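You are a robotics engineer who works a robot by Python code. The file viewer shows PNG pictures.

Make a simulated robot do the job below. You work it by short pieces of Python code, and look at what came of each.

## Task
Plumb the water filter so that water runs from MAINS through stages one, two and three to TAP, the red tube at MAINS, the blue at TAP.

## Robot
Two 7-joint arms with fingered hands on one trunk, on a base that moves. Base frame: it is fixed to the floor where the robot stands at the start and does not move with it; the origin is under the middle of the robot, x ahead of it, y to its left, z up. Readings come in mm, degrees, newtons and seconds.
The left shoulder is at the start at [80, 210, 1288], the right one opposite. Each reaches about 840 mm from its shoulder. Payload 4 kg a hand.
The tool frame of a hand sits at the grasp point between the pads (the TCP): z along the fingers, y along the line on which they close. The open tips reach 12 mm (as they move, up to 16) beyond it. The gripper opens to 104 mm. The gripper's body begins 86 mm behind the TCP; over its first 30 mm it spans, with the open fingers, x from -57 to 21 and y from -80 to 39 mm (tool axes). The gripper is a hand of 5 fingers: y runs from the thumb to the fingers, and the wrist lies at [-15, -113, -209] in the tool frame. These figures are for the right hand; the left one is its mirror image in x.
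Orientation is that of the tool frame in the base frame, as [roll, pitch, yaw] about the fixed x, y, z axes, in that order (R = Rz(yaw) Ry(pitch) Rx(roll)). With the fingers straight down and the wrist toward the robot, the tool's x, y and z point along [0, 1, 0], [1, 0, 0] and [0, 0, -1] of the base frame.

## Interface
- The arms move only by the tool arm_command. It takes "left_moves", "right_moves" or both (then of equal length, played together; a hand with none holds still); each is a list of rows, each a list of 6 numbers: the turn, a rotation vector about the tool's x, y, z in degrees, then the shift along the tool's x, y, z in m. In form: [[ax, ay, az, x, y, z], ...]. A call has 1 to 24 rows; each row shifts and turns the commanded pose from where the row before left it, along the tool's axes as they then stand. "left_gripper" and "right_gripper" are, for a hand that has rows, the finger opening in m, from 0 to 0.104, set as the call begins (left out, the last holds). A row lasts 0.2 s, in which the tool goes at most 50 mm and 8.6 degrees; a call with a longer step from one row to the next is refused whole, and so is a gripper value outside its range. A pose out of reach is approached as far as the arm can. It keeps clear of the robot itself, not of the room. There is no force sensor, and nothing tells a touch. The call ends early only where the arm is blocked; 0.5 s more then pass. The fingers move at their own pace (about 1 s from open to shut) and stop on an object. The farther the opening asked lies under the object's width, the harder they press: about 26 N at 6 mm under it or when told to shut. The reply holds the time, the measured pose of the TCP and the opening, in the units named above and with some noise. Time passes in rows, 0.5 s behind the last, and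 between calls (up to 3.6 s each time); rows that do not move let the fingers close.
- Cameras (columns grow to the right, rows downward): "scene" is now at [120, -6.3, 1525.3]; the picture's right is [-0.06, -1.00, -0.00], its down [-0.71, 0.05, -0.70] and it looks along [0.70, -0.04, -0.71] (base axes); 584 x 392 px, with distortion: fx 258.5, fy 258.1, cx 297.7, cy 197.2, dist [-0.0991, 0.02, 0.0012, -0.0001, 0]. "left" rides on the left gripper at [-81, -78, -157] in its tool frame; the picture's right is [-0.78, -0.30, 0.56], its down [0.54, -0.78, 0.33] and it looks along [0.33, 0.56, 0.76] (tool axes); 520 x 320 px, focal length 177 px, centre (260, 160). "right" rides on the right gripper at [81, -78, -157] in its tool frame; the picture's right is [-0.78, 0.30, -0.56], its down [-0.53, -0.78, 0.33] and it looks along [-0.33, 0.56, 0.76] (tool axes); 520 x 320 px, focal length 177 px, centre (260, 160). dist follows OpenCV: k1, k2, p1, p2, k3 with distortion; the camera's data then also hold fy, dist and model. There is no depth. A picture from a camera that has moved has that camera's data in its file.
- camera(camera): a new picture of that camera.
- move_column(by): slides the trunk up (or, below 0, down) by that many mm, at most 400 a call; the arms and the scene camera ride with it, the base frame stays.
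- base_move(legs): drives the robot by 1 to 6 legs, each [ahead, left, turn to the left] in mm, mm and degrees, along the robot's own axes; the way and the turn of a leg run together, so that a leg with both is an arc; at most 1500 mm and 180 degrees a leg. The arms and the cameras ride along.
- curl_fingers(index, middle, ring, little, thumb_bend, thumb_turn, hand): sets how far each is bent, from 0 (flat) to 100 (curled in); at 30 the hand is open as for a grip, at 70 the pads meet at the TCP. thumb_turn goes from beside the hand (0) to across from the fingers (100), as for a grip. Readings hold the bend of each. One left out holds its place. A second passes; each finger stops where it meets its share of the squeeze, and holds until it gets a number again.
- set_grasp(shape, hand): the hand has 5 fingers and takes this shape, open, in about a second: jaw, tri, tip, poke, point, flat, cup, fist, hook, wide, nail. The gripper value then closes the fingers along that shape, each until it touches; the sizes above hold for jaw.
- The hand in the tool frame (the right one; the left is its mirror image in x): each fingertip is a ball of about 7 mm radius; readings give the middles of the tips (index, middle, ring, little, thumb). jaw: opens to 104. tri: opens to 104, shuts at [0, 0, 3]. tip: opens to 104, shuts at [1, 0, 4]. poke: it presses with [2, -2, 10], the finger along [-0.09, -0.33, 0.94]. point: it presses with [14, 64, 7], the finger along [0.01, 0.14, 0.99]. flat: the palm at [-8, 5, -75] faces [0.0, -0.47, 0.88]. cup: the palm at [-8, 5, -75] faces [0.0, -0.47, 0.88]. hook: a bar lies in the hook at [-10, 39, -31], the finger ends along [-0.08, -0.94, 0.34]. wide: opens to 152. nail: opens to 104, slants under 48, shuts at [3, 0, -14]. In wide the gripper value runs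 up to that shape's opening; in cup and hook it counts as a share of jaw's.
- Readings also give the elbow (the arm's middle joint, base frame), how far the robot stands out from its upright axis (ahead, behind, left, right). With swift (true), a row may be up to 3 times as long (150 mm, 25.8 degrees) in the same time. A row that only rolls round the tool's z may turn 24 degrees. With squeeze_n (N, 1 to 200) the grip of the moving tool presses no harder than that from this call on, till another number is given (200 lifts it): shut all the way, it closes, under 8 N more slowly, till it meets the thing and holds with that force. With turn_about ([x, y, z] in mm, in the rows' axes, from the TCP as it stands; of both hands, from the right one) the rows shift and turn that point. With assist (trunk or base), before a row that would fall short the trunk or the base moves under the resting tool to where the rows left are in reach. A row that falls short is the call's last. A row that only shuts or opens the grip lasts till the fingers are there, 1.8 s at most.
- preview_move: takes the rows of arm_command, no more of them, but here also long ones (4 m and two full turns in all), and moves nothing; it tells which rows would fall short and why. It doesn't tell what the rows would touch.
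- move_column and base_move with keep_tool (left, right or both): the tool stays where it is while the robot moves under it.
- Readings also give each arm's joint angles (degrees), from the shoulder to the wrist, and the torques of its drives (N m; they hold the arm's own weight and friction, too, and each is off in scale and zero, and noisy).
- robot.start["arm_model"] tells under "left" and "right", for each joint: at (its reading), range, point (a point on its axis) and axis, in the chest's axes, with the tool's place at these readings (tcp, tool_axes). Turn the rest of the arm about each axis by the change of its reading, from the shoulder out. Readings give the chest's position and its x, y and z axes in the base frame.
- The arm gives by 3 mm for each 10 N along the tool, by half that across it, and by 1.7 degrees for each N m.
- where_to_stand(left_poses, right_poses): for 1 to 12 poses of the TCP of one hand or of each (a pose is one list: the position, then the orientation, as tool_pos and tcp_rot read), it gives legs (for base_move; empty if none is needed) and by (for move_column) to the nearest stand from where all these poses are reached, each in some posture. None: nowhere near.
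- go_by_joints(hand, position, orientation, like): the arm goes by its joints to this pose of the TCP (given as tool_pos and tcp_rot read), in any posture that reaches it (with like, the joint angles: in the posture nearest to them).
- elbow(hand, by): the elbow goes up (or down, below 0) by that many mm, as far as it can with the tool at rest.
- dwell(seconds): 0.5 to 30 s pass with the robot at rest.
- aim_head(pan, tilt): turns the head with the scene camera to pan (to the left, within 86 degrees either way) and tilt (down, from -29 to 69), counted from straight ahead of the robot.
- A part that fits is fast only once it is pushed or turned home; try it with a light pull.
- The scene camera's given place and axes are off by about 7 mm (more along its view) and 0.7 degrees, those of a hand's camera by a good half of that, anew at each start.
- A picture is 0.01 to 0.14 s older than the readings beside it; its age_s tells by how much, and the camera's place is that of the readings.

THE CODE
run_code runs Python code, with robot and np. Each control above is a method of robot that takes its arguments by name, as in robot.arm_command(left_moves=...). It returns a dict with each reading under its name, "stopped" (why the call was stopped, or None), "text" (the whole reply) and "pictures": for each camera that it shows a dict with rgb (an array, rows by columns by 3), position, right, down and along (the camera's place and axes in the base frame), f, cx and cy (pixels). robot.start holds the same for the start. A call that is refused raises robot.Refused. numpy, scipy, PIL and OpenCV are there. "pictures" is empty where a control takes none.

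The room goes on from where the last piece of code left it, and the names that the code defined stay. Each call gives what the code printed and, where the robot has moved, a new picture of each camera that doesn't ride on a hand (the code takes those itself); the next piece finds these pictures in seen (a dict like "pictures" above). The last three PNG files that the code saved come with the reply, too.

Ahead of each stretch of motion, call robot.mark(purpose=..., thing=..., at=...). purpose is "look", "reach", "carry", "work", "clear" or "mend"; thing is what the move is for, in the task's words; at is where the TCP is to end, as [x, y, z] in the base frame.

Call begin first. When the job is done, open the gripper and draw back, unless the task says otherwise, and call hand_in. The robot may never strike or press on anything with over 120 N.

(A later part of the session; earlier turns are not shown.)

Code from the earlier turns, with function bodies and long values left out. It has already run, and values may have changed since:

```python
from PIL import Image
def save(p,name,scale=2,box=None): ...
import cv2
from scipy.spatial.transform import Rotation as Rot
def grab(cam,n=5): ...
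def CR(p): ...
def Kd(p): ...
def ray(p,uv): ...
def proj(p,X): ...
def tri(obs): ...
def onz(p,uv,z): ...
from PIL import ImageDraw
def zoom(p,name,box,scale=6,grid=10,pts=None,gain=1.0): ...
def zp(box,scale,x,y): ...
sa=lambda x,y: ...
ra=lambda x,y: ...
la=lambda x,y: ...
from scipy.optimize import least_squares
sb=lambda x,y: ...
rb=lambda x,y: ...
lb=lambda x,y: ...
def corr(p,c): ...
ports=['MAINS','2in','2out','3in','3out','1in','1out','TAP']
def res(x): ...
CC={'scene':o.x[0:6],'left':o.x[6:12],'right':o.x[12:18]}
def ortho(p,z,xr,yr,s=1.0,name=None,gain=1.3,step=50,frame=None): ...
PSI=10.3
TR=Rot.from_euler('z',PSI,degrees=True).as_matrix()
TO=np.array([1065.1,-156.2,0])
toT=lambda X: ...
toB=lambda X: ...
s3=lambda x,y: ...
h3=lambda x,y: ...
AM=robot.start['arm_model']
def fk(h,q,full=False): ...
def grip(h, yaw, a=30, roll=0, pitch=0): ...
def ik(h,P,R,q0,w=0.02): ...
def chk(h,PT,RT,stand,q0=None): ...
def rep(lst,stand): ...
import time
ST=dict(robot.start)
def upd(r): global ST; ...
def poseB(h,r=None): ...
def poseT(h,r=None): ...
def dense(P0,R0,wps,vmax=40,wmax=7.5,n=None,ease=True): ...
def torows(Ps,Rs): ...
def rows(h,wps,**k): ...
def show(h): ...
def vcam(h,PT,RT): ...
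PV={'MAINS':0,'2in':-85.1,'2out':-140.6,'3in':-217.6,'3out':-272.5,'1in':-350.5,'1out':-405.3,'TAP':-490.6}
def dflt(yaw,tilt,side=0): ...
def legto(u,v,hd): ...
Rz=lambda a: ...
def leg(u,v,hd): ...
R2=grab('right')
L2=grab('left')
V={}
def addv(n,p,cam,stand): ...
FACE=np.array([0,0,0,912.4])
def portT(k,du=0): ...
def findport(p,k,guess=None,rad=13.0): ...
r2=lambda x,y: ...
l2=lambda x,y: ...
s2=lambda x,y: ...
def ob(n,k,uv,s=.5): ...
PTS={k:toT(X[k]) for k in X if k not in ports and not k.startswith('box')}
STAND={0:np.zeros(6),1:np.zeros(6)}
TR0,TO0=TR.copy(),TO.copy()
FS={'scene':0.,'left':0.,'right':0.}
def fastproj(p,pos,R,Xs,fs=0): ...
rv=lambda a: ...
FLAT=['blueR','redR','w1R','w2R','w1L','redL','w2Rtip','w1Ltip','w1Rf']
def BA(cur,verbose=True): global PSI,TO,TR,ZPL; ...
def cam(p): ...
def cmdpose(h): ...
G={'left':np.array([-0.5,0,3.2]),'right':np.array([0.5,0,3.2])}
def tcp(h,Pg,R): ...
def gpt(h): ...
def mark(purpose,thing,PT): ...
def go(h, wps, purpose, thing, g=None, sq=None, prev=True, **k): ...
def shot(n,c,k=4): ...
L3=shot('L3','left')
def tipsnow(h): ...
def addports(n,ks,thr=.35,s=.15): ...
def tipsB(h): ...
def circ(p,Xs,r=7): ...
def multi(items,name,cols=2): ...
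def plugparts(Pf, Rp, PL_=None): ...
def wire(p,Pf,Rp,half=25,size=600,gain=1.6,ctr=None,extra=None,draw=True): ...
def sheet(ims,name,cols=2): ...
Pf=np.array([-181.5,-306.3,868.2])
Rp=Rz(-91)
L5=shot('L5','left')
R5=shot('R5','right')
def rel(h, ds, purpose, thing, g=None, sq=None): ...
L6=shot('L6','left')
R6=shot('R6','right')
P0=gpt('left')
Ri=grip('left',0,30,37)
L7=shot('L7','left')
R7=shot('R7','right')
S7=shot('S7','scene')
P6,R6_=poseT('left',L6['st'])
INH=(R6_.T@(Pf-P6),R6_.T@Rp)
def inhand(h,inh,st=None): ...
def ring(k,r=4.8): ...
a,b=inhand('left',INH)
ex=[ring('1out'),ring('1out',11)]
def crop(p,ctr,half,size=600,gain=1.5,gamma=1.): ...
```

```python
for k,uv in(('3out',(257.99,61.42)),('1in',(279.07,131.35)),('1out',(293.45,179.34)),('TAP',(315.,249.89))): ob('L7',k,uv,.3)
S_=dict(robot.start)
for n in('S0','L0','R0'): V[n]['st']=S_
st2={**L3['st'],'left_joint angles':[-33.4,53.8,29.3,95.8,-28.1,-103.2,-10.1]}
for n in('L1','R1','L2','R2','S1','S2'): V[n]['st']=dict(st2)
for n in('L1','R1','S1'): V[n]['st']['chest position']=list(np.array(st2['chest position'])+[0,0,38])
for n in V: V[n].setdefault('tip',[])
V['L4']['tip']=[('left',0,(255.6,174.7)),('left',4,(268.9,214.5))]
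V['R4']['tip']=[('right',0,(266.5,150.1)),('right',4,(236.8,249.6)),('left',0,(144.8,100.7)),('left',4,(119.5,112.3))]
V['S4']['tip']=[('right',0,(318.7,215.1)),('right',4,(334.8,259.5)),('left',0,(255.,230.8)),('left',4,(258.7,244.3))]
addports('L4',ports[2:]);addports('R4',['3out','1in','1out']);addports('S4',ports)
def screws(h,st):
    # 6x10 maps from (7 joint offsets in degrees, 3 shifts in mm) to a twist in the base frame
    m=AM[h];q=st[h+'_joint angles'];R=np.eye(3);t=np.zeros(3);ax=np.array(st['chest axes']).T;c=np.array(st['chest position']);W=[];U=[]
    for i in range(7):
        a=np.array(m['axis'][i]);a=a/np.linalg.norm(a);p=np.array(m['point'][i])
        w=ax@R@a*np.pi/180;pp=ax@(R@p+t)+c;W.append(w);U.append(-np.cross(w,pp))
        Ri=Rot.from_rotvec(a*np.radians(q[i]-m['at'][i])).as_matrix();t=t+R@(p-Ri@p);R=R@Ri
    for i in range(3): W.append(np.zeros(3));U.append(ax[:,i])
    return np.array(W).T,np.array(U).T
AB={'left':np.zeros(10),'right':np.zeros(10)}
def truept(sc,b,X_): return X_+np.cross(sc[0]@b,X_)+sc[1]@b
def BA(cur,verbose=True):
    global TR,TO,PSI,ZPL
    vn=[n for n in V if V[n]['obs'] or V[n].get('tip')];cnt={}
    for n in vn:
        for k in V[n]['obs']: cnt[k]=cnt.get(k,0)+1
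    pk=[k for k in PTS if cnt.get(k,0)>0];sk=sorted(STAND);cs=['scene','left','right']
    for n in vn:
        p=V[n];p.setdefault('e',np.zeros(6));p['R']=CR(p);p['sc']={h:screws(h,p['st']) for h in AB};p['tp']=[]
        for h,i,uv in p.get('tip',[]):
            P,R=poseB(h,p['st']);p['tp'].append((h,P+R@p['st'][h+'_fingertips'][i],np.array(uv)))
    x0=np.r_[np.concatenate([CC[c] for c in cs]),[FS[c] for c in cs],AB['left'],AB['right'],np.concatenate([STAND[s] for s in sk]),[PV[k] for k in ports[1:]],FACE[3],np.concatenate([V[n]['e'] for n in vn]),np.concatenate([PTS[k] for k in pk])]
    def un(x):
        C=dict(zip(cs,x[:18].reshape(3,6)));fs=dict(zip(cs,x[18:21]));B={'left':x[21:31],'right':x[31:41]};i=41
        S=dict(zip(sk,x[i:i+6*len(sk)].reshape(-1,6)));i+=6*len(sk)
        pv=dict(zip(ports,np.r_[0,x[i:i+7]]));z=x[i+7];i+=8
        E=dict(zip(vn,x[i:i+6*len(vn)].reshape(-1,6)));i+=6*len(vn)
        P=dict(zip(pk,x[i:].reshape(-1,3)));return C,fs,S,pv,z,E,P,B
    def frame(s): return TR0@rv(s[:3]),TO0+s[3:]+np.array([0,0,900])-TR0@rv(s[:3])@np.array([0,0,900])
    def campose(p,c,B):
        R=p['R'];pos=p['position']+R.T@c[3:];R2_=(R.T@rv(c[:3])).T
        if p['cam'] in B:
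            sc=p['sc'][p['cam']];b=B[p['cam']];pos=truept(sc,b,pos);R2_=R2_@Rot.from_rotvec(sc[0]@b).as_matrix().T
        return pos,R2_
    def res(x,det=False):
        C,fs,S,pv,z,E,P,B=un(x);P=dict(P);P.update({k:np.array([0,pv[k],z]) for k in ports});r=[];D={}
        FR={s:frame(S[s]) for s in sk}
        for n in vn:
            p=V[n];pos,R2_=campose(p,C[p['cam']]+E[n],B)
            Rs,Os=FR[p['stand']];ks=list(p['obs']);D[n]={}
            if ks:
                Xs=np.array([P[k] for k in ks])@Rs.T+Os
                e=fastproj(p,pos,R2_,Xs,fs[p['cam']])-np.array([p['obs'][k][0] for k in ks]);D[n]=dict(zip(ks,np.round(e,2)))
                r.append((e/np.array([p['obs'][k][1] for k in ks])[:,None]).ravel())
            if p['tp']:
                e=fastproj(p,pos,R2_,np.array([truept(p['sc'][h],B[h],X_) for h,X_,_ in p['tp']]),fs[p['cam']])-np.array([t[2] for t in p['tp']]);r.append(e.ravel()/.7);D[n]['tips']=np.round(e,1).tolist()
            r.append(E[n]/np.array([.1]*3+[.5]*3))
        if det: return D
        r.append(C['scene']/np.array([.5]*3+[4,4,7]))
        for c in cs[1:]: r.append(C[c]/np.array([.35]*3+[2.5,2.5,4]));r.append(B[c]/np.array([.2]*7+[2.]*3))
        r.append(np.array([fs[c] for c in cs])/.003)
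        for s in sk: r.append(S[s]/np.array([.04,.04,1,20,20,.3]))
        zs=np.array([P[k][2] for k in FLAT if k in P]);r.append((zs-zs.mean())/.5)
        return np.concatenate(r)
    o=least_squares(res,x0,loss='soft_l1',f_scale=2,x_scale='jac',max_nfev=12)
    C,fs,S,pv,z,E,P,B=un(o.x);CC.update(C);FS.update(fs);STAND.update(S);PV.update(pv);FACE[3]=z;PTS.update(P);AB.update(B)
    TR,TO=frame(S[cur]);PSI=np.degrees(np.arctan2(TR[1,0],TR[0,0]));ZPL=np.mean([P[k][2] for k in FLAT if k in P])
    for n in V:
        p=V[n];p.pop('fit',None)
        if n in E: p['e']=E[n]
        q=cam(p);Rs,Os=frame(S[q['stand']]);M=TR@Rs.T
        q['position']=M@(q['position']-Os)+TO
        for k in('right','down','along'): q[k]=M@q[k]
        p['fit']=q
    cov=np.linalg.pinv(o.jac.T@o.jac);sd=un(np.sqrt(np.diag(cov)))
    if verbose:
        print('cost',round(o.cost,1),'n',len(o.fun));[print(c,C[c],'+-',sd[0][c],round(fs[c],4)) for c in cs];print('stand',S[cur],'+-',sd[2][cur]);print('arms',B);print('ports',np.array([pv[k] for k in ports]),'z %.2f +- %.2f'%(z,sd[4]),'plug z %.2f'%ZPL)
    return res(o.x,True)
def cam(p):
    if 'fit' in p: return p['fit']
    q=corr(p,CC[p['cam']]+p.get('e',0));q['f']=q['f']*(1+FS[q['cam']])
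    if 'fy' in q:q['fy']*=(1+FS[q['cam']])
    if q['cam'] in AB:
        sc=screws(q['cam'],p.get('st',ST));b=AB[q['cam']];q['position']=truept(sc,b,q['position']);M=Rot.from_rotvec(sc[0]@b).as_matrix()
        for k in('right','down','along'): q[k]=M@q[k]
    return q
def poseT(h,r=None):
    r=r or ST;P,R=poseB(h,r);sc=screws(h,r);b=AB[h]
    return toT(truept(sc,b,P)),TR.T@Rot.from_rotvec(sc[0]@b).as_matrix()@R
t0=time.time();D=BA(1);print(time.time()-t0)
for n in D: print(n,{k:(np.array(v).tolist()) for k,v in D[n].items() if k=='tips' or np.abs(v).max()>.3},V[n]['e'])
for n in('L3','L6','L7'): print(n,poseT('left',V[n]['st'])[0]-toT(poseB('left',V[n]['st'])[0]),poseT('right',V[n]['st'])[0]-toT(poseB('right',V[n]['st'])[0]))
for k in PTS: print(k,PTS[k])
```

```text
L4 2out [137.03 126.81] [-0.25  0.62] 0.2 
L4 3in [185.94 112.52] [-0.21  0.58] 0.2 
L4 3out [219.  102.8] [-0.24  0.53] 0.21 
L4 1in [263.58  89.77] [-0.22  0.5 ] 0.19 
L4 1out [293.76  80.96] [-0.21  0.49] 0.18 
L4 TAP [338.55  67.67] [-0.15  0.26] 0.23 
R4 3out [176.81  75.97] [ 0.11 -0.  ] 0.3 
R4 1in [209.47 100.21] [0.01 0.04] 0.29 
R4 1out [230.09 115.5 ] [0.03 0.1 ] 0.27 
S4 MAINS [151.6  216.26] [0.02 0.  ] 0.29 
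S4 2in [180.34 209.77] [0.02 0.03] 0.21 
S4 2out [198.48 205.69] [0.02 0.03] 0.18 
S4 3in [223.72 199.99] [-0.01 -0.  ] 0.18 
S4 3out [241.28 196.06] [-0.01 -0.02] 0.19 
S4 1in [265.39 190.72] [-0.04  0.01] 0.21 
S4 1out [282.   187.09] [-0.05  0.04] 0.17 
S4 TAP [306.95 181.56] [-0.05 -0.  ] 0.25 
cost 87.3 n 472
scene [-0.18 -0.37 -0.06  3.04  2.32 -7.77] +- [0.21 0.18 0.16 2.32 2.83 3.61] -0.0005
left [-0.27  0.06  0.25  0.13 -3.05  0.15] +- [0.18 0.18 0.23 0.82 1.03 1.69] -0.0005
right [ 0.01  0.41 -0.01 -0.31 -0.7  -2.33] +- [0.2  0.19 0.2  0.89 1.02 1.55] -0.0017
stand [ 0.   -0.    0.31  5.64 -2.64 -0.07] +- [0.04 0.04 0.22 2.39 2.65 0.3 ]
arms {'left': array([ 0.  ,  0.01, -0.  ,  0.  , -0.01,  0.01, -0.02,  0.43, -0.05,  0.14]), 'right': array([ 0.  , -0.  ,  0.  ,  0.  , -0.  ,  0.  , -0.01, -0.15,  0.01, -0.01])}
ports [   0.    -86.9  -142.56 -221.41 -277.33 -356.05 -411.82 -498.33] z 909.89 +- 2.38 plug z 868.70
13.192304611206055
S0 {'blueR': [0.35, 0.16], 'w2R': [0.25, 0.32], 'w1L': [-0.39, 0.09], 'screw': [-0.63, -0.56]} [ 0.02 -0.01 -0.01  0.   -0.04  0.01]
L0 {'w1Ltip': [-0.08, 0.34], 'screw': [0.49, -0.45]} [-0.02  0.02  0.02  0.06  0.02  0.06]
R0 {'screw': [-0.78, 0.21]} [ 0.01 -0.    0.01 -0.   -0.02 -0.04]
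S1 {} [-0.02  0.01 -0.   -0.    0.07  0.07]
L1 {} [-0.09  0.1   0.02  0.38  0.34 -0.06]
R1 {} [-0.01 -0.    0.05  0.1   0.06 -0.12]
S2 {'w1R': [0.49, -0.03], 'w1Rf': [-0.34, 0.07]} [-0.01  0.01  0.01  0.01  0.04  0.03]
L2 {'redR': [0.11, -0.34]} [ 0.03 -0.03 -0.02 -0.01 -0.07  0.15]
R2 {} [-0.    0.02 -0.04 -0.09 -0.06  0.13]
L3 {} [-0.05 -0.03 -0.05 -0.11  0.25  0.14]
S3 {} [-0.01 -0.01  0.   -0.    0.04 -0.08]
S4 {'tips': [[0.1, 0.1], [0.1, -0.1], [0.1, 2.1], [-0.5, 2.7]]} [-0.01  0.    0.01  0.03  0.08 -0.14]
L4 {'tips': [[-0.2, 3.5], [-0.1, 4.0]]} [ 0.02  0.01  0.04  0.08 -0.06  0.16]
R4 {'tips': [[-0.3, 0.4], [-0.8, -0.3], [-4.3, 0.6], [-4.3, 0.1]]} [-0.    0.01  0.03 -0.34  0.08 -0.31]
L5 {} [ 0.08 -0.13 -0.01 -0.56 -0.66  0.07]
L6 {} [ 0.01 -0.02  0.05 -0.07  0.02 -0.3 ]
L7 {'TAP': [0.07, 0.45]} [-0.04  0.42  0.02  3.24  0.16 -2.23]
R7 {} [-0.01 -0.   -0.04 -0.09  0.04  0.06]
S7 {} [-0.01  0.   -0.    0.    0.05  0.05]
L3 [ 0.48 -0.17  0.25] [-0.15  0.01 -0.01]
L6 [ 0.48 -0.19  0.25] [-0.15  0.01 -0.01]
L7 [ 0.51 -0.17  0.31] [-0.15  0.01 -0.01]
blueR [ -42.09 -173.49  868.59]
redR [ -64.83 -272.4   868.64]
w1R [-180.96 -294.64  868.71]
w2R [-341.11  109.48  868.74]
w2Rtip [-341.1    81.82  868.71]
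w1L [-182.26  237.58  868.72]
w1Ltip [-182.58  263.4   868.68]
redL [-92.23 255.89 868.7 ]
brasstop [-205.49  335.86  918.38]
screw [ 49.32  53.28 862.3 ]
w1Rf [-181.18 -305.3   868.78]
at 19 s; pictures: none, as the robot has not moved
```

```python
class O: pass
_ls=least_squares
def gn(f,x0,it=3,fs=3.):
    x=x0.copy()
    for k in range(it):
        r=f(x)
        if k==0 or k==it-1:
            J=np.empty((len(r),len(x)))
            for i in range(len(x)):
                y=x.copy();y[i]+=1e-4;J[:,i]=(f(y)-r)/1e-4
        for j in range(4):
            r=f(x);w=np.ones(len(r)) if (k==0 and j<2) else 1/np.sqrt(1+(r/fs)**2)
            H=(J*w[:,None]).T@J;x=x-np.linalg.solve(H+1e-4*np.eye(len(x)),J.T@(w*r))
    o=O();o.x=x;o.fun=f(x);o.cost=.5*np.sum(o.fun**2);o.jac=J;return o
def least_squares(f,x0,**k):
    if k.get('x_scale')=='jac': return gn(f,np.array(x0,float),it=2)
    return _ls(f,x0,**k)
t0=time.time();D=BA(1);print(time.time()-t0)
for n in D: print(n,{k:(np.array(v).tolist()) for k,v in D[n].items() if k=='tips' or np.abs(v).max()>.3},V[n]['e'])
for n in('L3','L6','L7'): print(n,poseT('left',V[n]['st'])[0]-toT(poseB('left',V[n]['st'])[0]),poseT('right',V[n]['st'])[0]-toT(poseB('right',V[n]['st'])[0]))
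for k in PTS: print(k,PTS[k])
```

```text
cost 34.7 n 472
scene [ -0.2   -0.34  -0.08   2.51   3.39 -11.44] +- [0.19 0.18 0.16 2.21 2.68 3.21] -0.0008
left [-0.31  0.18  0.3  -0.17 -0.19 -4.36] +- [0.16 0.17 0.22 0.79 0.75 1.22] -0.0002
right [-0.02  0.41  0.01 -1.09 -0.7  -2.86] +- [0.2  0.18 0.2  0.82 1.   1.46] -0.001
stand [ 0.    0.    0.35  4.29 -0.53  0.  ] +- [0.04 0.04 0.21 2.19 2.37 0.3 ]
arms {'left': array([ 0.17, -0.04, -0.08, -0.  ,  0.04, -0.14,  0.03,  4.19, -0.08, -0.35]), 'right': array([ 0.01, -0.03,  0.03,  0.06, -0.05, -0.  , -0.05, -2.53,  0.63,  0.34])}
ports [   0.    -87.32 -143.31 -222.39 -278.49 -357.56 -413.59 -500.52] z 909.02 +- 2.18 plug z 867.78
2.4354653358459473
S0 {'blueR': [0.37, 0.17], 'w1L': [-0.37, 0.04], 'screw': [-0.61, -0.52]} [-0.01 -0.03 -0.01 -0.    0.01  0.02]
L0 {'w2R': [-0.31, 0.31], 'w1Ltip': [-0.09, 0.41], 'screw': [0.49, -0.53]} [ 0.04  0.02  0.03  0.04 -0.   -0.01]
R0 {'w2R': [0.45, 0.09], 'screw': [-0.83, 0.22]} [ 0.03 -0.02  0.   -0.   -0.03 -0.04]
S1 {} [-0.    0.01 -0.01 -0.01  0.01  0.05]
L1 {} [-0.05  0.11  0.    0.34  0.15 -0.06]
R1 {} [-0.    0.    0.06  0.19  0.06 -0.16]
S2 {'w1R': [0.44, 0.0], 'w1Rf': [-0.38, 0.1]} [ 0.    0.01  0.01  0.01 -0.    0.01]
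L2 {'redR': [0.11, -0.34]} [ 0.06 -0.01 -0.02 -0.01 -0.22  0.18]
R2 {'blueR': [-0.06, -0.31]} [-0.01  0.02 -0.03 -0.05 -0.03  0.14]
L3 {} [-0.1  -0.03 -0.07 -0.1   0.45  0.1 ]
S3 {} [ 0.   -0.01 -0.    0.01 -0.01 -0.07]
S4 {'tips': [[0.1, 0.2], [0.1, -0.2], [0.2, 0.7], [-0.4, 1.1]]} [ 0.    0.    0.01  0.03  0.03 -0.11]
L4 {'tips': [[-0.2, 0.4], [-0.4, -0.6]]} [-0.03  0.02  0.01  0.06  0.02  0.3 ]
R4 {'tips': [[0.1, 0.4], [-0.1, -0.4], [-1.5, 0.5], [-0.2, -0.4]]} [-0.01  0.01 -0.   -0.11 -0.03 -0.07]
L5 {} [ 0.04 -0.12 -0.02 -0.44 -0.3   0.03]
L6 {} [-0.04 -0.    0.05 -0.01  0.41 -0.4 ]
L7 {'1out': [0.01, -0.38]} [ 0.06  0.02  0.04  0.11 -0.53 -0.21]
R7 {} [-0.01  0.01 -0.03 -0.07  0.    0.08]
S7 {} [-0.    0.01  0.   -0.01  0.01  0.04]
L3 [ 3.9  -0.34 -0.78] [-2.49  0.64  0.51]
L6 [ 3.88 -0.31 -0.83] [-2.49  0.64  0.51]
L7 [ 4.57  0.72 -0.8 ] [-2.49  0.64  0.51]
blueR [ -42.37 -174.3   867.66]
redR [ -65.25 -273.49  867.72]
w1R [-181.89 -295.61  867.81]
w2R [-341.5   109.73  867.83]
w2Rtip [-341.51   81.93  867.8 ]
w1L [-182.36  238.25  867.79]
w1Ltip [-182.65  264.15  867.76]
redL [-92.28 256.53 867.78]
brasstop [-201.77  337.11  914.02]
screw [ 49.27  53.27 861.23]
w1Rf [-182.14 -306.34  867.87]
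at 19 s; pictures: none, as the robot has not moved
```

```python
PL=dict(w=14.6,L=24.,r=4.9,Ls=15.5,rr=4.8,Lr=8.)
def plugparts(Pf,Rp):
    d=PL;t=np.linspace(0,2*np.pi,24,endpoint=False);t8=np.radians(22.5+45*np.arange(8));rc=d['w']/2/np.cos(np.pi/8)
    box=np.array([[x,rc*np.cos(u),rc*np.sin(u)] for x in(0,-d['L']) for u in t8])
    cyl=lambda a,b,r:np.array([[x,r*np.cos(u),r*np.sin(u)] for x in(a,b) for u in t])
    return [toB(q@Rp.T+Pf) for q in(box,cyl(0,d['Ls'],d['r']),cyl(-d['L'],-d['L']-d['Lr'],d['rr']))]
def wire(p,Pf,Rp,half=25,size=600,gain=1.6,ctr=None,extra=None,draw=True,tips=None):
    c=cam(p);parts=[proj(c,q) for q in plugparts(Pf,Rp)]
    ctr=proj(c,toB(Pf)) if ctr is None else ctr
    b=(int(ctr[0]-half),int(ctr[1]-half));s=size/(2*half)
    a=np.clip(p['rgb'].astype(float)*gain,0,255).astype(np.uint8)
    im=Image.fromarray(a).crop(b+(b[0]+2*half,b[1]+2*half)).resize((size,size),Image.BICUBIC);d=ImageDraw.Draw(im)
    f=lambda q:tuple((np.array(q)+.5-b)*s)
    d.text((3,3),'%s %.2f'%(b,s),fill=(255,255,0))
    if draw:
        for q,col in zip(parts,((0,255,0),(255,0,255),(255,0,255))):
            H=cv2.convexHull(q.astype(np.float32))[:,0];d.line([f(x) for x in list(H)+[H[0]]],fill=col)
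        if extra is not None:
            for e in extra:
                q=proj(c,toB(e));d.line([f(x) for x in q],fill=(0,255,255))
        if tips:
            for X_ in tipsT(tips,p['st'])[[0,4]]:
                q=circ(p,toB(X_))[:16];d.line([f(x) for x in list(q)+[q[0]]],fill=(255,255,0))
    return im
def tipsT(h,st=None):
    st=st or ST;P,R=poseT(h,st);return np.array(st[h+'_fingertips'])@R.T+P
G['left']=np.array([0,0,3.5])
Pf=np.array([-182.3,-307.3,867.8]);Rp=Rz(-91)
print(tipsT('left',L5['st'])[[0,4]],tipsT('left',L6['st'])[[0,4]])
sheet([wire(L5,Pf,Rp,gain=2.5,half=30,tips='left'),wire(R5,Pf,Rp,half=32,gain=2,tips='left'),wire(R2,Pf,Rp,half=28,gain=1.2),wire(L6,Pf,Rp,gain=2.5,half=30,tips='left'),wire(R6,Pf,Rp,half=32,gain=2,tips='left'),wire(L2,Pf,Rp,half=20,gain=1.2)],'a.png',3)
Xc,e=tri([(cam(L7),(241.9,244.9)),(cam(R7),(242,162.6)),(cam(S7),(311,207.6))]);print(toT(Xc),e)
f=toT(onz(cam(L7),(249.3,253.3),ZPL));b=toT(onz(cam(L7),(234.4,236.5),ZPL));print(f,b,np.degrees(np.arctan2(*(f-b)[1::-1])))
yw=np.degrees(np.arctan2(*(f-b)[1::-1]))
sheet([wire(L7,f,Rz(yw),gain=2.2,half=28),wire(R7,f,Rz(yw),half=16,gain=2),wire(S7,f,Rz(yw),half=14,gain=2)],'r.png',3)
```

```text
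[[-155.06 -295.92  869.72]
 [-204.15 -294.73  870.65]] [[-167.65 -297.11  869.01]
 [-194.94 -296.45  870.6 ]]
[ -82.95 -486.93  868.59] [array([0.5, 1.4]), array([-0.7, -0.3]), array([0. , 0.2])]
[ -77.2  -499.65  867.79] [ -89.01 -471.    867.79] -67.59311099168255
at 19 s; pictures: a.png, r.png
```

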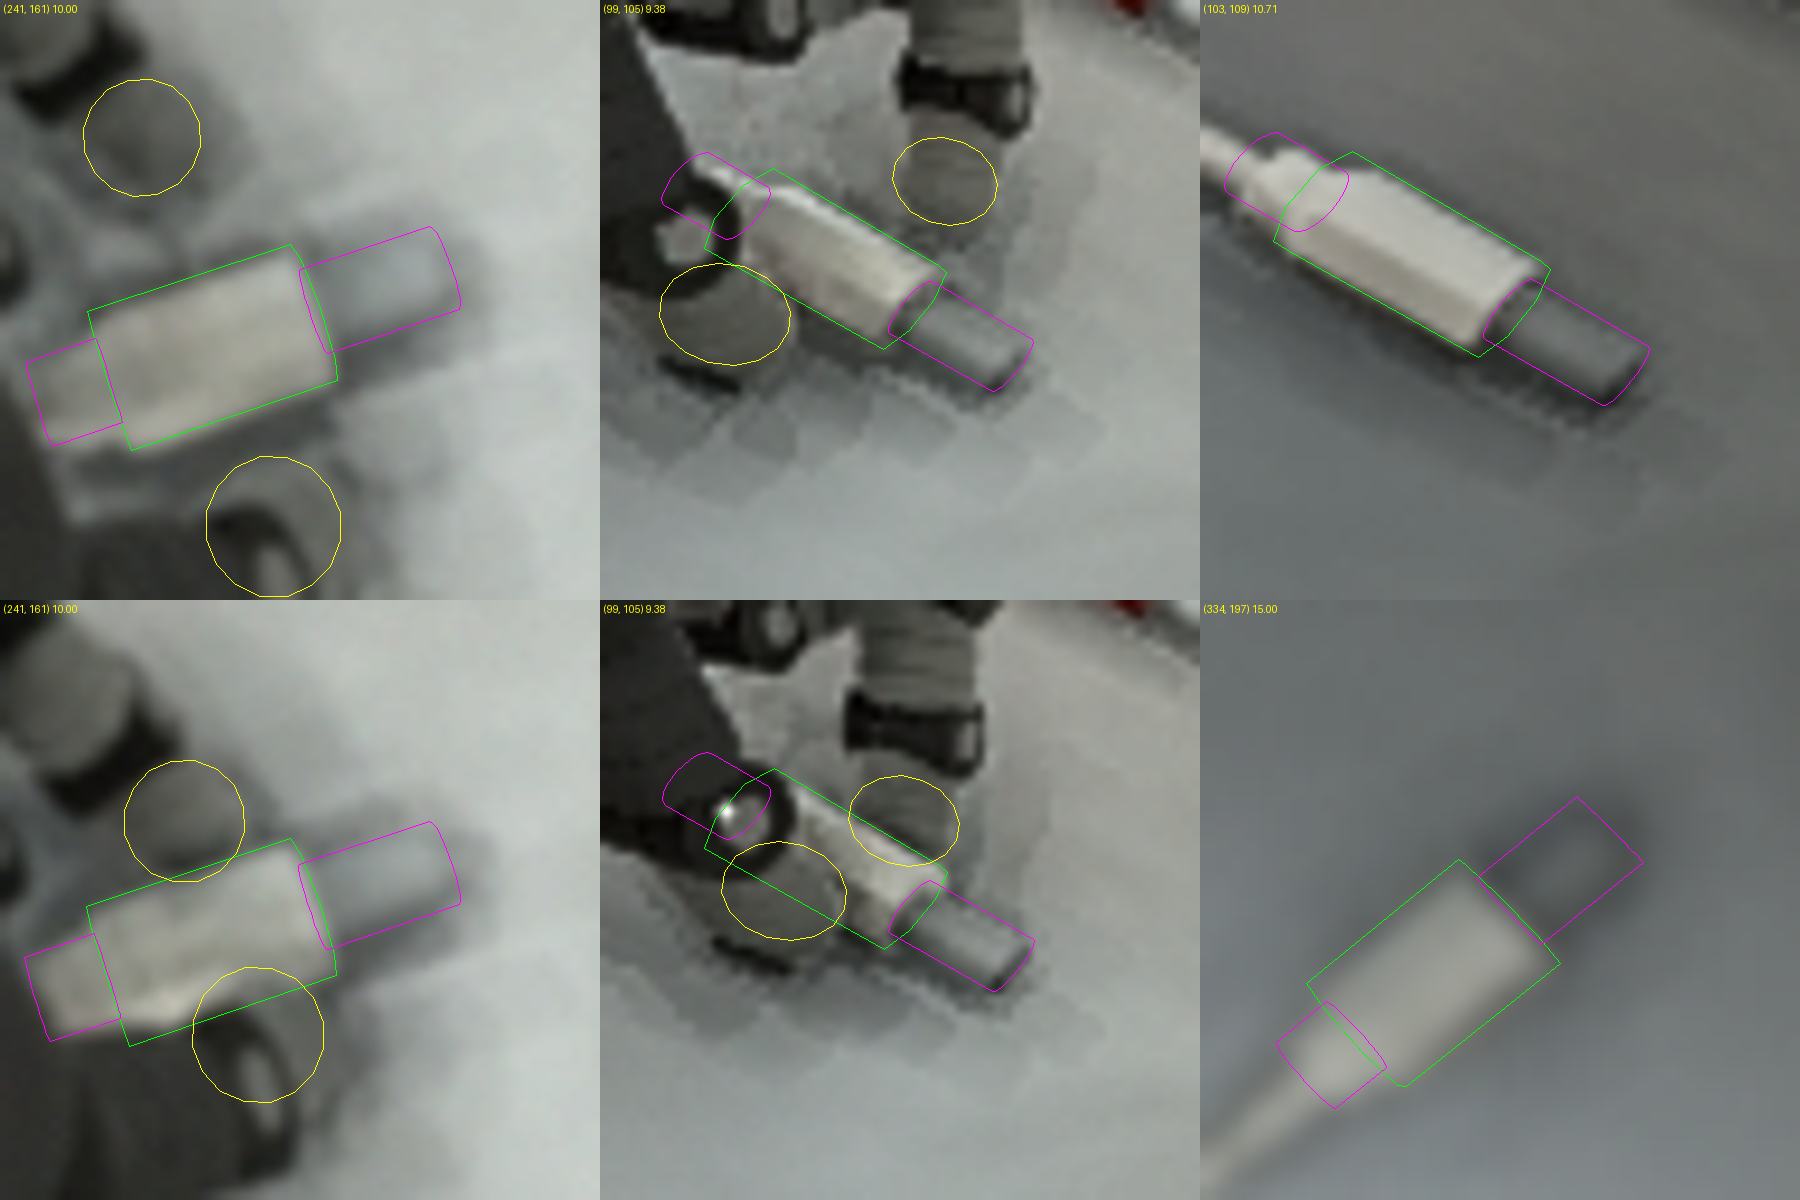

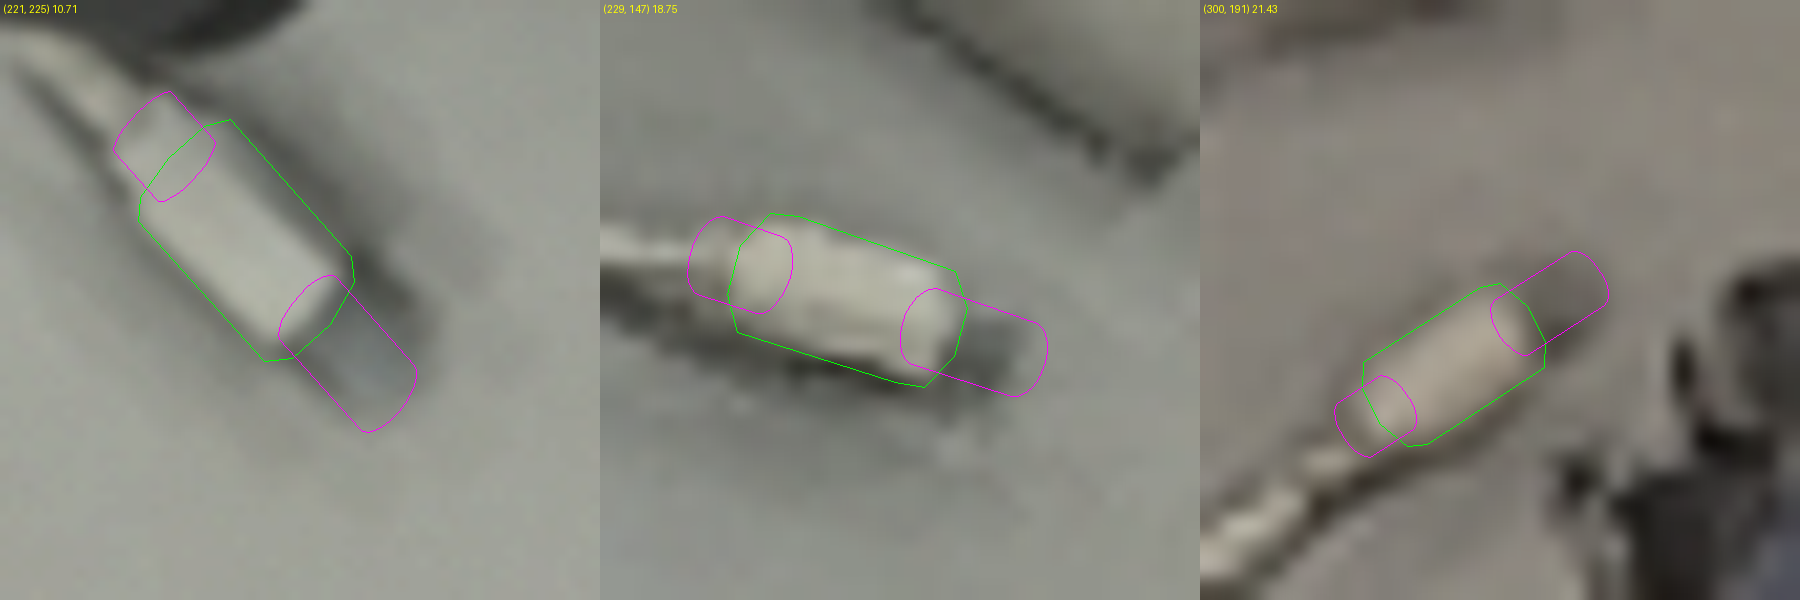

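```python
def go2(wl,wr,purpose,thing,main='left',gl=None,gr=None,**k):
    W={h:[(tcp(h,x[0],x[1]),)+tuple(x[1:]) for x in w] for h,w in(('left',wl),('right',wr))}
    rw={h:rows(h,W[h],**k) for h in W};n=max(len(r) for r in rw.values());assert n<=24
    for h in rw: rw[h]+=[[0.]*6]*(n-len(rw[h]))
    t=robot.preview_move(left_moves=rw['left'],right_moves=rw['right'])['text']
    if not t.startswith('every row'): print(t);raise Exception('not in reach')
    mark(purpose,thing,W[main][-1][0]);a=dict(left_moves=rw['left'],right_moves=rw['right'])
    if gl is not None:a['left_gripper']=gl/1000
    if gr is not None:a['right_gripper']=gr/1000
    r=upd(robot.arm_command(**a));print(n,'rows',r['stopped'])
    for h in W:
        P,R=poseT(h);print(h,'pinch',gpt(h),'err',P-W[h][-1][0],'rot err',np.degrees(Rot.from_matrix(R@W[h][-1][1].T).as_rotvec()),'open',ST[h+'_opening'],'q',ST[h+'_joint angles'],'elb',np.round(toT(ST[h+'_elbow'])))
    return r
G['right']=np.array([0,0,3.5])
pdir=lambda y:np.array([np.cos(np.radians(y)),np.sin(np.radians(y)),0])
Pf=np.array([-77.8,-499.3,867.8]);yw=-67
Pg=Pf-13*pdir(yw);Rg=grip('left',yw,30,-3)
mark('mend','white tube',Pg);upd(robot.set_grasp(shape='tip',hand='right'))
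go2([((-58,-440,915),grip('left',-28,30,22)),(Pg+[0,0,34],Rg),(Pg+[0,0,5],Rg,12)],[((-348,-478,950),dflt(0,25))],'mend','white tube',gl=34,gr=34,vmax=30,wmax=6.5)
print(ST['left_fingertips'],cmdpose('left'),tipsT('left')[[0,4]])
L8=shot('L8','left');R8=shot('R8','right');S8=shot('S8','scene')
sheet([wire(L8,Pf,Rz(yw),gain=2.5,half=32,tips='left'),wire(R8,Pf,Rz(yw),half=20,gain=2,tips='left'),wire(L8,Pf,Rz(yw),gain=2.5,half=32,draw=False),wire(R8,Pf,Rz(yw),half=20,gain=2,draw=False)],'a.png')
zoom(L8,'l.png',(0,0,520,320),2.5,grid=0,gain=1.4);zoom(R8,'r.png',(0,0,520,320),2.5,grid=0,gain=1.4)
```

```text
17 rows None
left pinch [ -84.99 -487.31  872.78] err [-2.1   0.04 -0.02] rot err [-0.33  0.18 -0.15] open 33.7 q [-50.9, 48.3, 42.4, 48.0, -57.3, -45.4, 79.3] elb [-501. -256. 1036.]
right pinch [-349.24 -476.8   952.31] err [-1.24  1.19  2.31] rot err [ 0.08 -0.02  0.02] open 33.9 q [-19.2, -23.1, 11.6, 131.6, 10.1, -47.0, -5.6] elb [-816. -475.  982.]
[[-0.2, 22.5, 5.1], [8.0, -3.5, -46.7], [24.9, -6.5, -54.4], [35.9, -9.1, -61.8], [-0.3, -25.0, 2.8]] [0.88 1.16 0.28] [[ -63.85 -479.46  872.57]
 [-108.07 -496.94  872.36]]
at 24 s; pictures: scene, a.png, l.png, r.png
```

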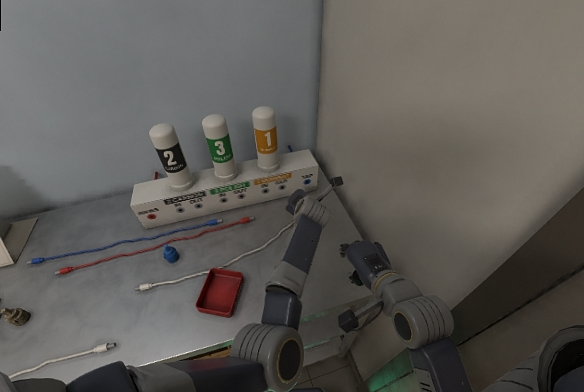

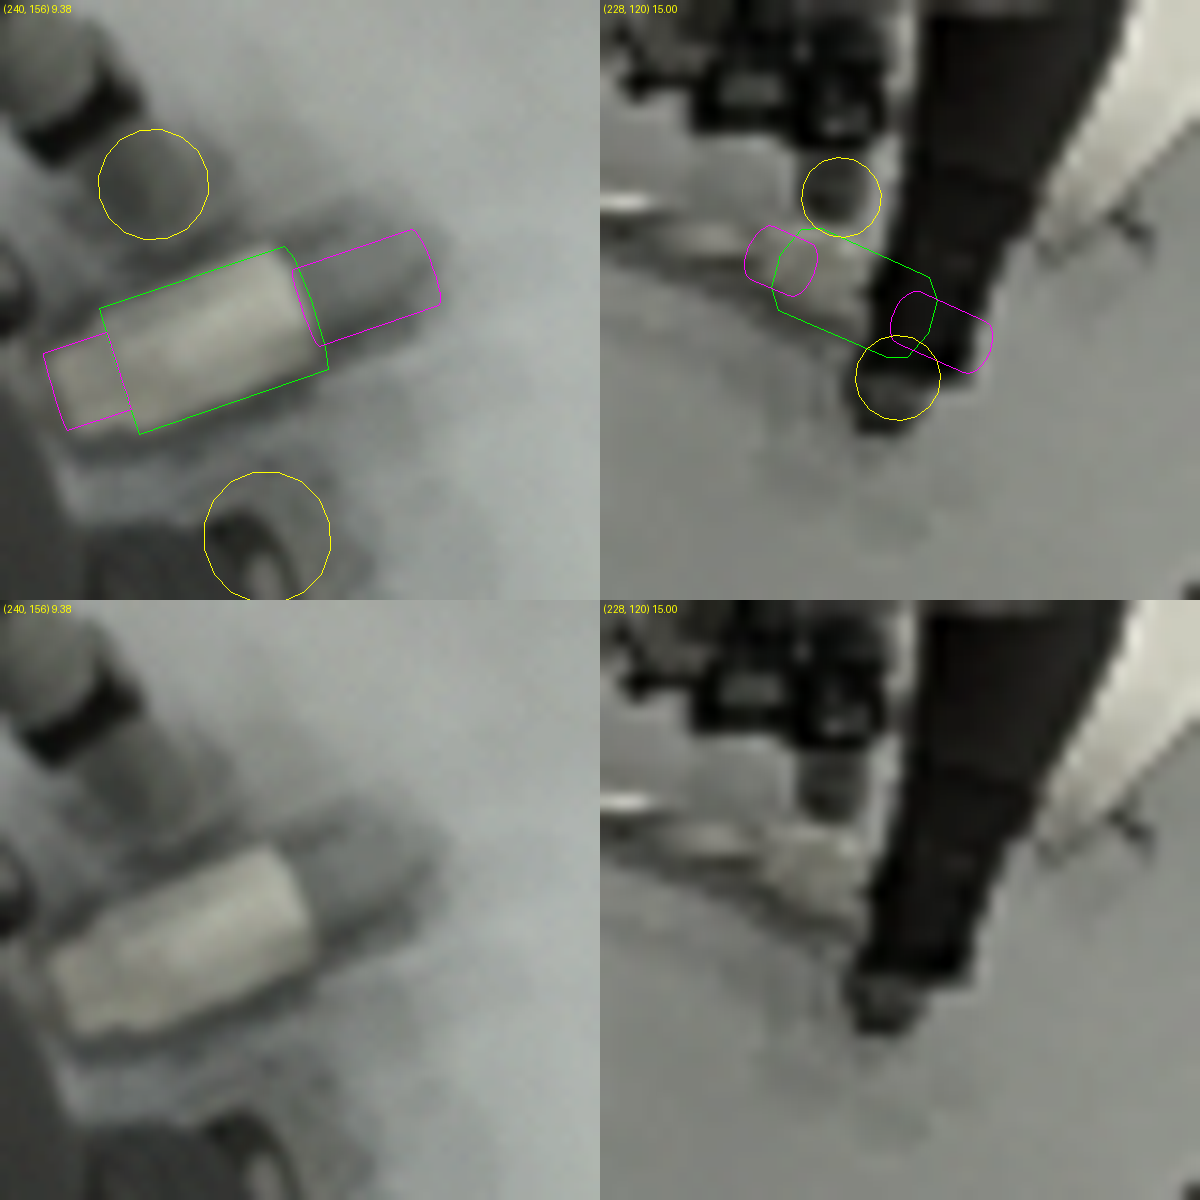

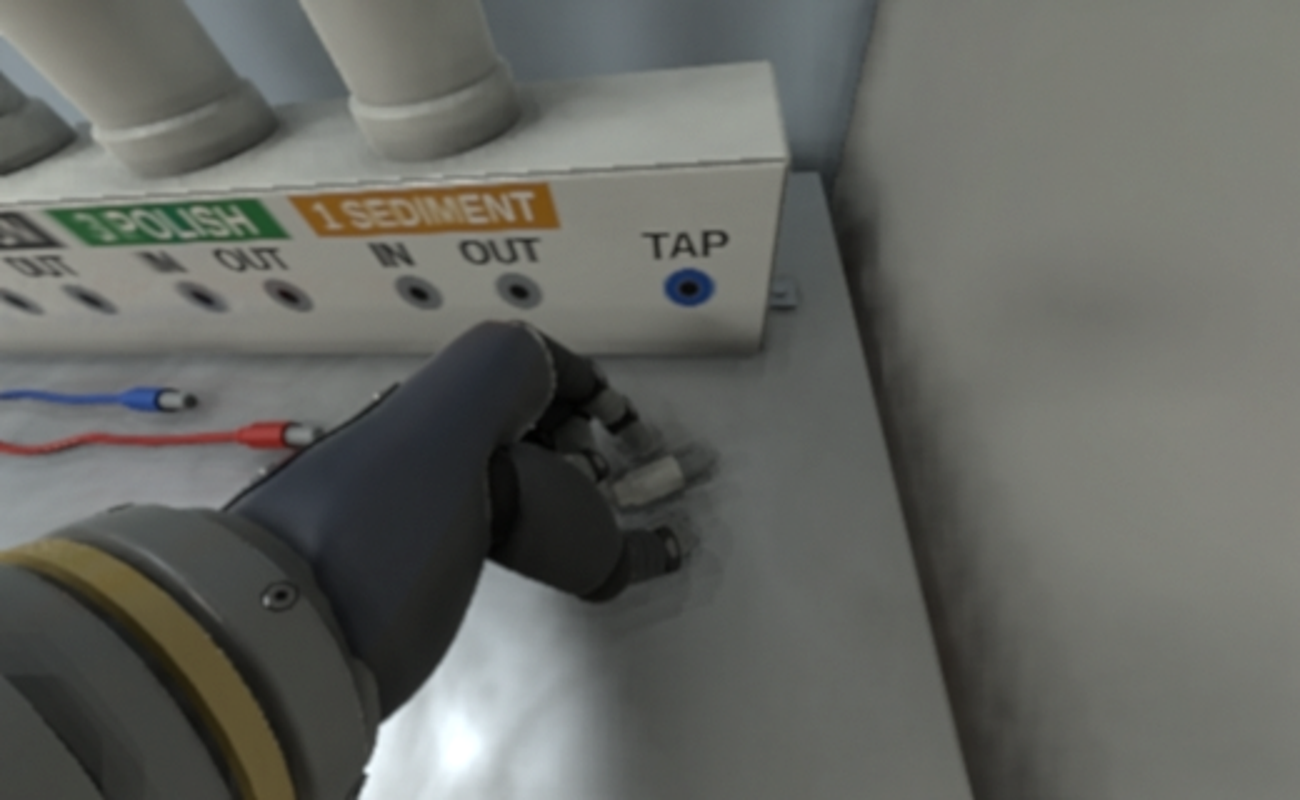

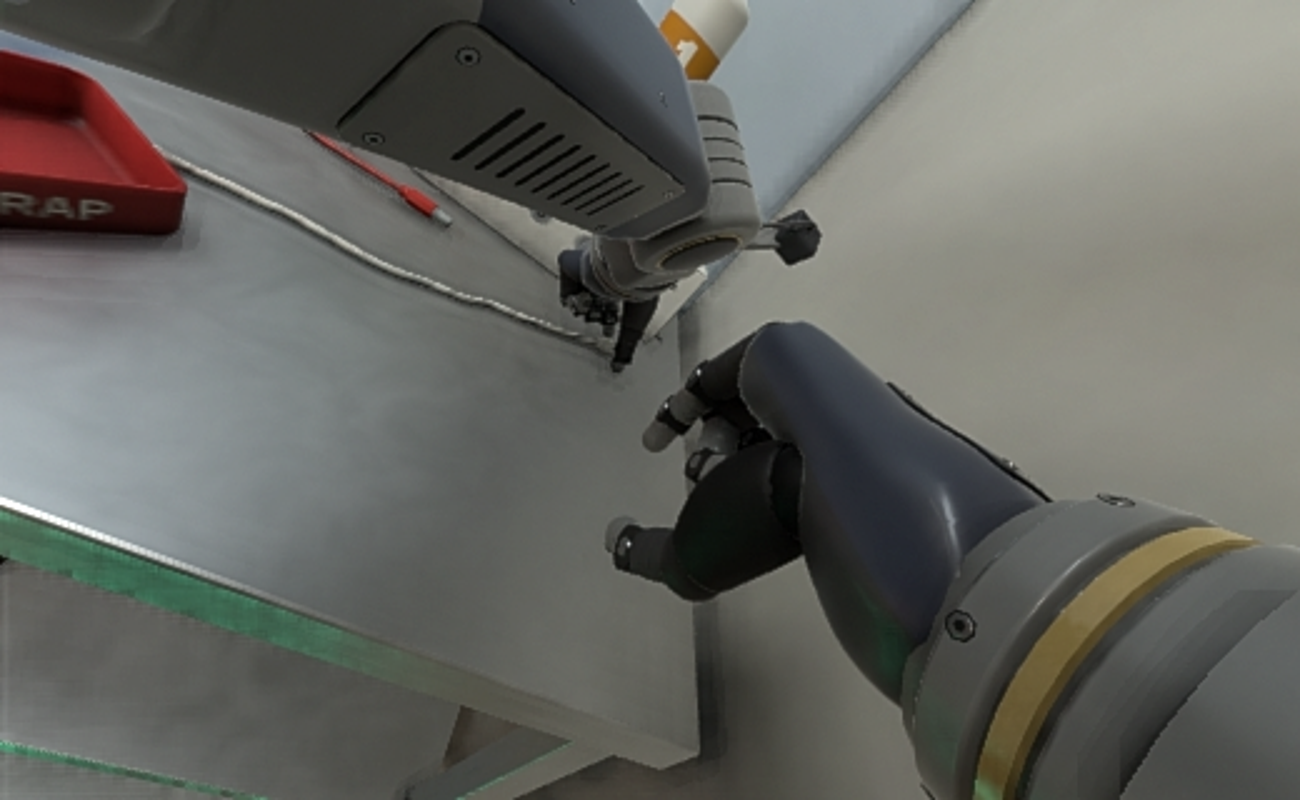

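```python
addports('L8',ports[1:],thr=.3);addports('S8',['MAINS','2in','2out','3in','3out','1in','1out'],thr=.3)
D=BA(1);print(D['L8'],L8['e'])
c=cam(L8);q=lambda x,y:zp((240,156),9.375,x,y)
f=toT(onz(c,q(297,298),ZPL));b=toT(onz(c,q(62,396),ZPL));yw=np.degrees(np.arctan2(*(f-b)[1::-1]));print(f,b,yw,gpt('left'))
Pf=f;Pg=Pf-13*pdir(yw);Rg=grip('left',yw,30,-2.5)
tq0=np.array(ST['left_joint torques'])
go('left',[(Pg+[0,0,-1.5],Rg)],'mend','white tube',vmax=3.5)
print(ST['left_fingertips'],'cmd-meas',cmdpose('left'),tipsT('left')[[0,4]],np.array(ST['left_joint torques'])-tq0)
L9=shot('L9','left');R9=shot('R9','right')
sheet([wire(L9,Pf,Rz(yw),gain=2.5,half=32,tips='left'),wire(R9,Pf,Rz(yw),half=20,gain=2,tips='left'),wire(L9,Pf,Rz(yw),gain=2.5,half=32,draw=False),wire(R9,Pf,Rz(yw),half=20,gain=2,draw=False)],'a.png')
```

```text
L8 2in [  6.26 120.08] [-0.72 -0.55] 0.2 
L8 2out [ 35.88 119.53] [-0.45 -0.46] 0.21 
L8 3in [ 80.58 118.55] [-0.34 -0.48] 0.18 
L8 3out [114.91 117.9 ] [-0.12 -0.39] 0.21 
L8 1in [167.06 116.88] [ 0.01 -0.27] 0.21 
L8 1out [207.21 116.17] [ 0.16 -0.11] 0.2 
L8 TAP [275.17 114.6 ] [ 0.18 -0.21] 0.37 skip
S8 MAINS [151.37 216.25] [ 0.04 -0.01] 0.32 skip
S8 2in [180.03 209.76] [-0.03  0.03] 0.19 
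S8 2out [198.21 205.65] [-0.03  0.03] 0.19 
S8 3in [223.49 199.95] [0.   0.01] 0.22 
S8 3out [241.05 195.99] [ 0.01 -0.02] 0.2 
S8 1in [265.14 190.66] [-0.04  0.01] 0.19 
S8 1out [281.79 186.99] [-0.02  0.03] 0.18 
cost 35.7 n 508
scene [ -0.22  -0.33  -0.11   2.48   3.18 -11.55] +- [0.19 0.17 0.15 2.16 2.67 3.1 ] -0.0007
left [-0.39  0.2   0.29 -0.31 -0.45 -4.35] +- [0.14 0.13 0.21 0.66 0.69 1.17] 0.0
right [-0.04  0.41 -0.01 -1.07 -0.78 -2.91] +- [0.2  0.18 0.2  0.82 0.99 1.45] -0.0011
stand [ 0.    0.    0.39  3.97 -0.72 -0.  ] +- [0.04 0.04 0.2  2.14 2.28 0.3 ]
arms {'left': array([ 0.16, -0.04, -0.08,  0.03,  0.08, -0.15,  0.04,  4.13,  0.  , -0.5 ]), 'right': array([ 0.02, -0.04,  0.04,  0.06, -0.05, -0.01, -0.06, -2.51,  0.55,  0.45])}
ports [   0.    -87.25 -143.31 -222.33 -278.43 -357.47 -413.52 -500.51] z 908.99 +- 2.14 plug z 867.85
{'2in': array([ 0.02, -0.  ]), '2out': array([-0.04, -0.03]), '3in': array([0.05, 0.06]), '3out': array([-0.03,  0.03]), '1in': array([0.01, 0.02]), '1out': array([-0.03, -0.07])} [-0.01  0.03 -0.05 -0.11  0.01  0.07]
[ -76.64 -497.84  867.87] [ -90.86 -470.47  867.87] -62.53971532603583 [ -85.   -487.11  872.85]
2 rows; pinch [ -80.81 -484.54  869.96] err [1.8  1.77 3.58] rot err [-0.02 -0.34  0.03] open 34.4 q [-50.0, 49.7, 41.1, 43.9, -63.3, -47.3, 88.4] elb [-493. -260. 1045.]
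[[-0.2, 22.5, 5.1], [8.0, -3.5, -46.7], [24.9, -6.5, -54.4], [35.9, -9.1, -61.8], [-0.6, -26.2, 3.7]] cmd-meas [-0.36 -0.79 -2.92] [[ -60.37 -475.    869.77]
 [-103.74 -497.18  868.81]] [ 0.86 -3.95  1.1  -3.95 -0.11 -0.43 -0.18]
at 25 s; pictures: scene, a.png
```

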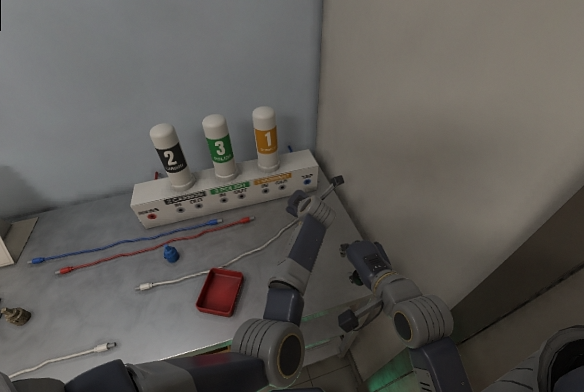

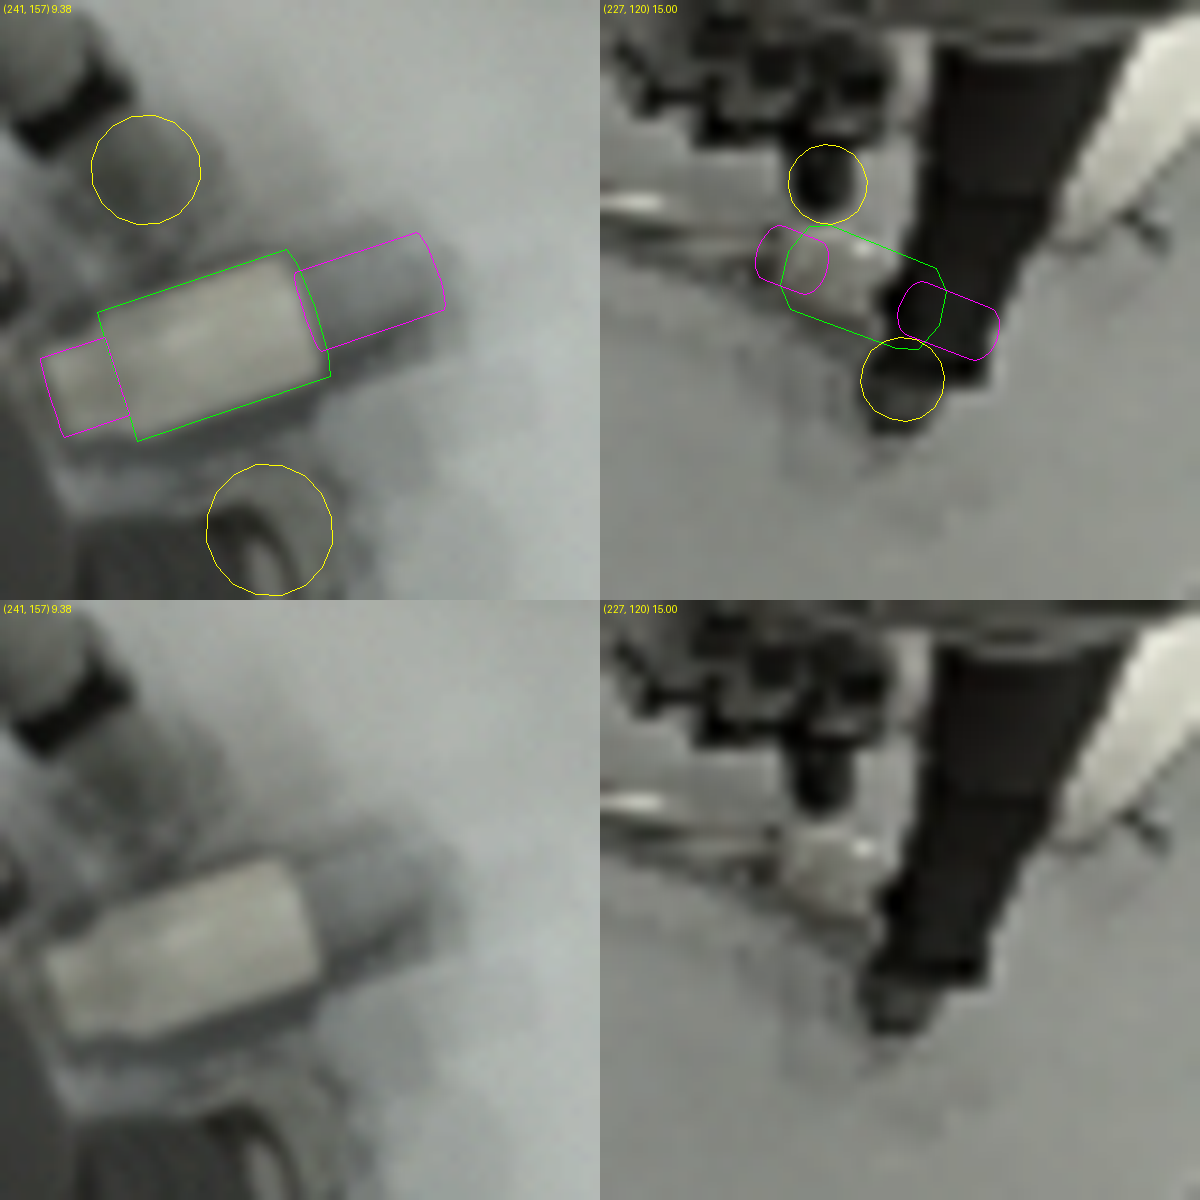

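```python
g0=gpt('left');Rg=grip('left',yw,30,1.5)
go('left',[(g0+[-1,-1,0.3],Rg)],'mend','white tube',n=1)
print(ST['left_fingertips'],'cmd-meas',cmdpose('left'),tipsT('left')[[0,4]],np.array(ST['left_joint torques'])-tq0)
rel('left',[(0,0,0)],'mend','white tube',g=0)
print(ST['t'],ST['left_fingertips'],ST['left_bend'],'cmd-meas',cmdpose('left'),tipsT('left')[[0,4]],np.array(ST['left_joint torques'])-tq0)
L10=shot('L10','left')
rel('left',[(0,0,6),(-2,3,10),(-2,5,10)],'carry','white tube to 1 OUT')
print(ST['t'],ST['left_fingertips'],ST['left_bend'])
L11=shot('L11','left');R11=shot('R11','right');S11=shot('S11','scene')
P6,R6_=poseT('left',L10['st']);INH=(R6_.T@(Pf-P6),R6_.T@Rz(yw));a,b=inhand('left',INH)
sheet([wire(L10,Pf,Rz(yw),gain=2.5,half=32,tips='left'),wire(L11,a,b,gain=2.5,half=32,tips='left'),wire(R11,a,b,half=20,gain=2,tips='left'),wire(L10,Pf,Rz(yw),gain=2.5,half=32,draw=False),wire(L11,a,b,gain=2.5,half=32,draw=False),wire(R11,a,b,half=20,gain=2,draw=False)],'a.png',3)
zoom(R11,'r.png',(60,40,300,200),5,grid=0,gain=1.4)
```

```text
1 rows; pinch [ -81.02 -487.21  869.04] err [ 0.8  -1.68 -1.22] rot err [-0.    0.14  0.27] open 35.7 q [-49.2, 51.3, 43.2, 43.7, -59.1, -48.5, 84.6] elb [-489. -266. 1051.]
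[[0.6, 23.8, 3.5], [8.0, -3.5, -46.7], [24.9, -6.5, -54.4], [35.9, -9.1, -61.8], [-0.4, -25.5, 3.4]] cmd-meas [-1.52  0.78 -1.92] [[ -60.21 -475.68  868.07]
 [-103.43 -499.33  870.05]] [-1.11 -3.24  0.6  -3.36  0.33 -0.38 -0.04]
pinch [ -81.11 -487.7   868.94] moved [-0.09 -0.49 -0.1 ] turn [-0.04  0.08  0.05] open 8.8 stopped None tq [-0.23, 15.82, -1.41, 5.28, -0.26, 0.03, -0.22]
27.8 [[-1.6, 12.0, 3.5], [8.0, -3.5, -52.3], [24.4, -7.3, -60.9], [36.2, -6.5, -67.1], [0.2, -11.5, 3.1]] [66.0, 97.0, 99.0, 100.0, 66.0, 100.0] cmd-meas [-1.53  1.18 -2.25] [[ -69.83 -483.33  869.38]
 [ -91.45 -492.73  869.53]] [-0.78 -2.28  1.14 -3.01  0.37 -0.48 -0.24]
pinch [ -87.02 -479.81  893.77] moved [-5.89  7.9  24.83] turn [-0.05  0.28 -0.07] open 10.8 stopped None tq [0.57, 18.71, -2.76, 7.43, -0.68, 0.46, 0.01]
28.8 [[-1.9, 12.7, 4.4], [8.0, -1.5, -60.0], [24.4, -3.7, -66.1], [37.3, -5.2, -71.4], [0.3, -12.6, 1.8]] [65.0, 100.0, 100.0, 100.0, 65.0, 100.0]
at 29 s; pictures: scene, a.png, r.png
```

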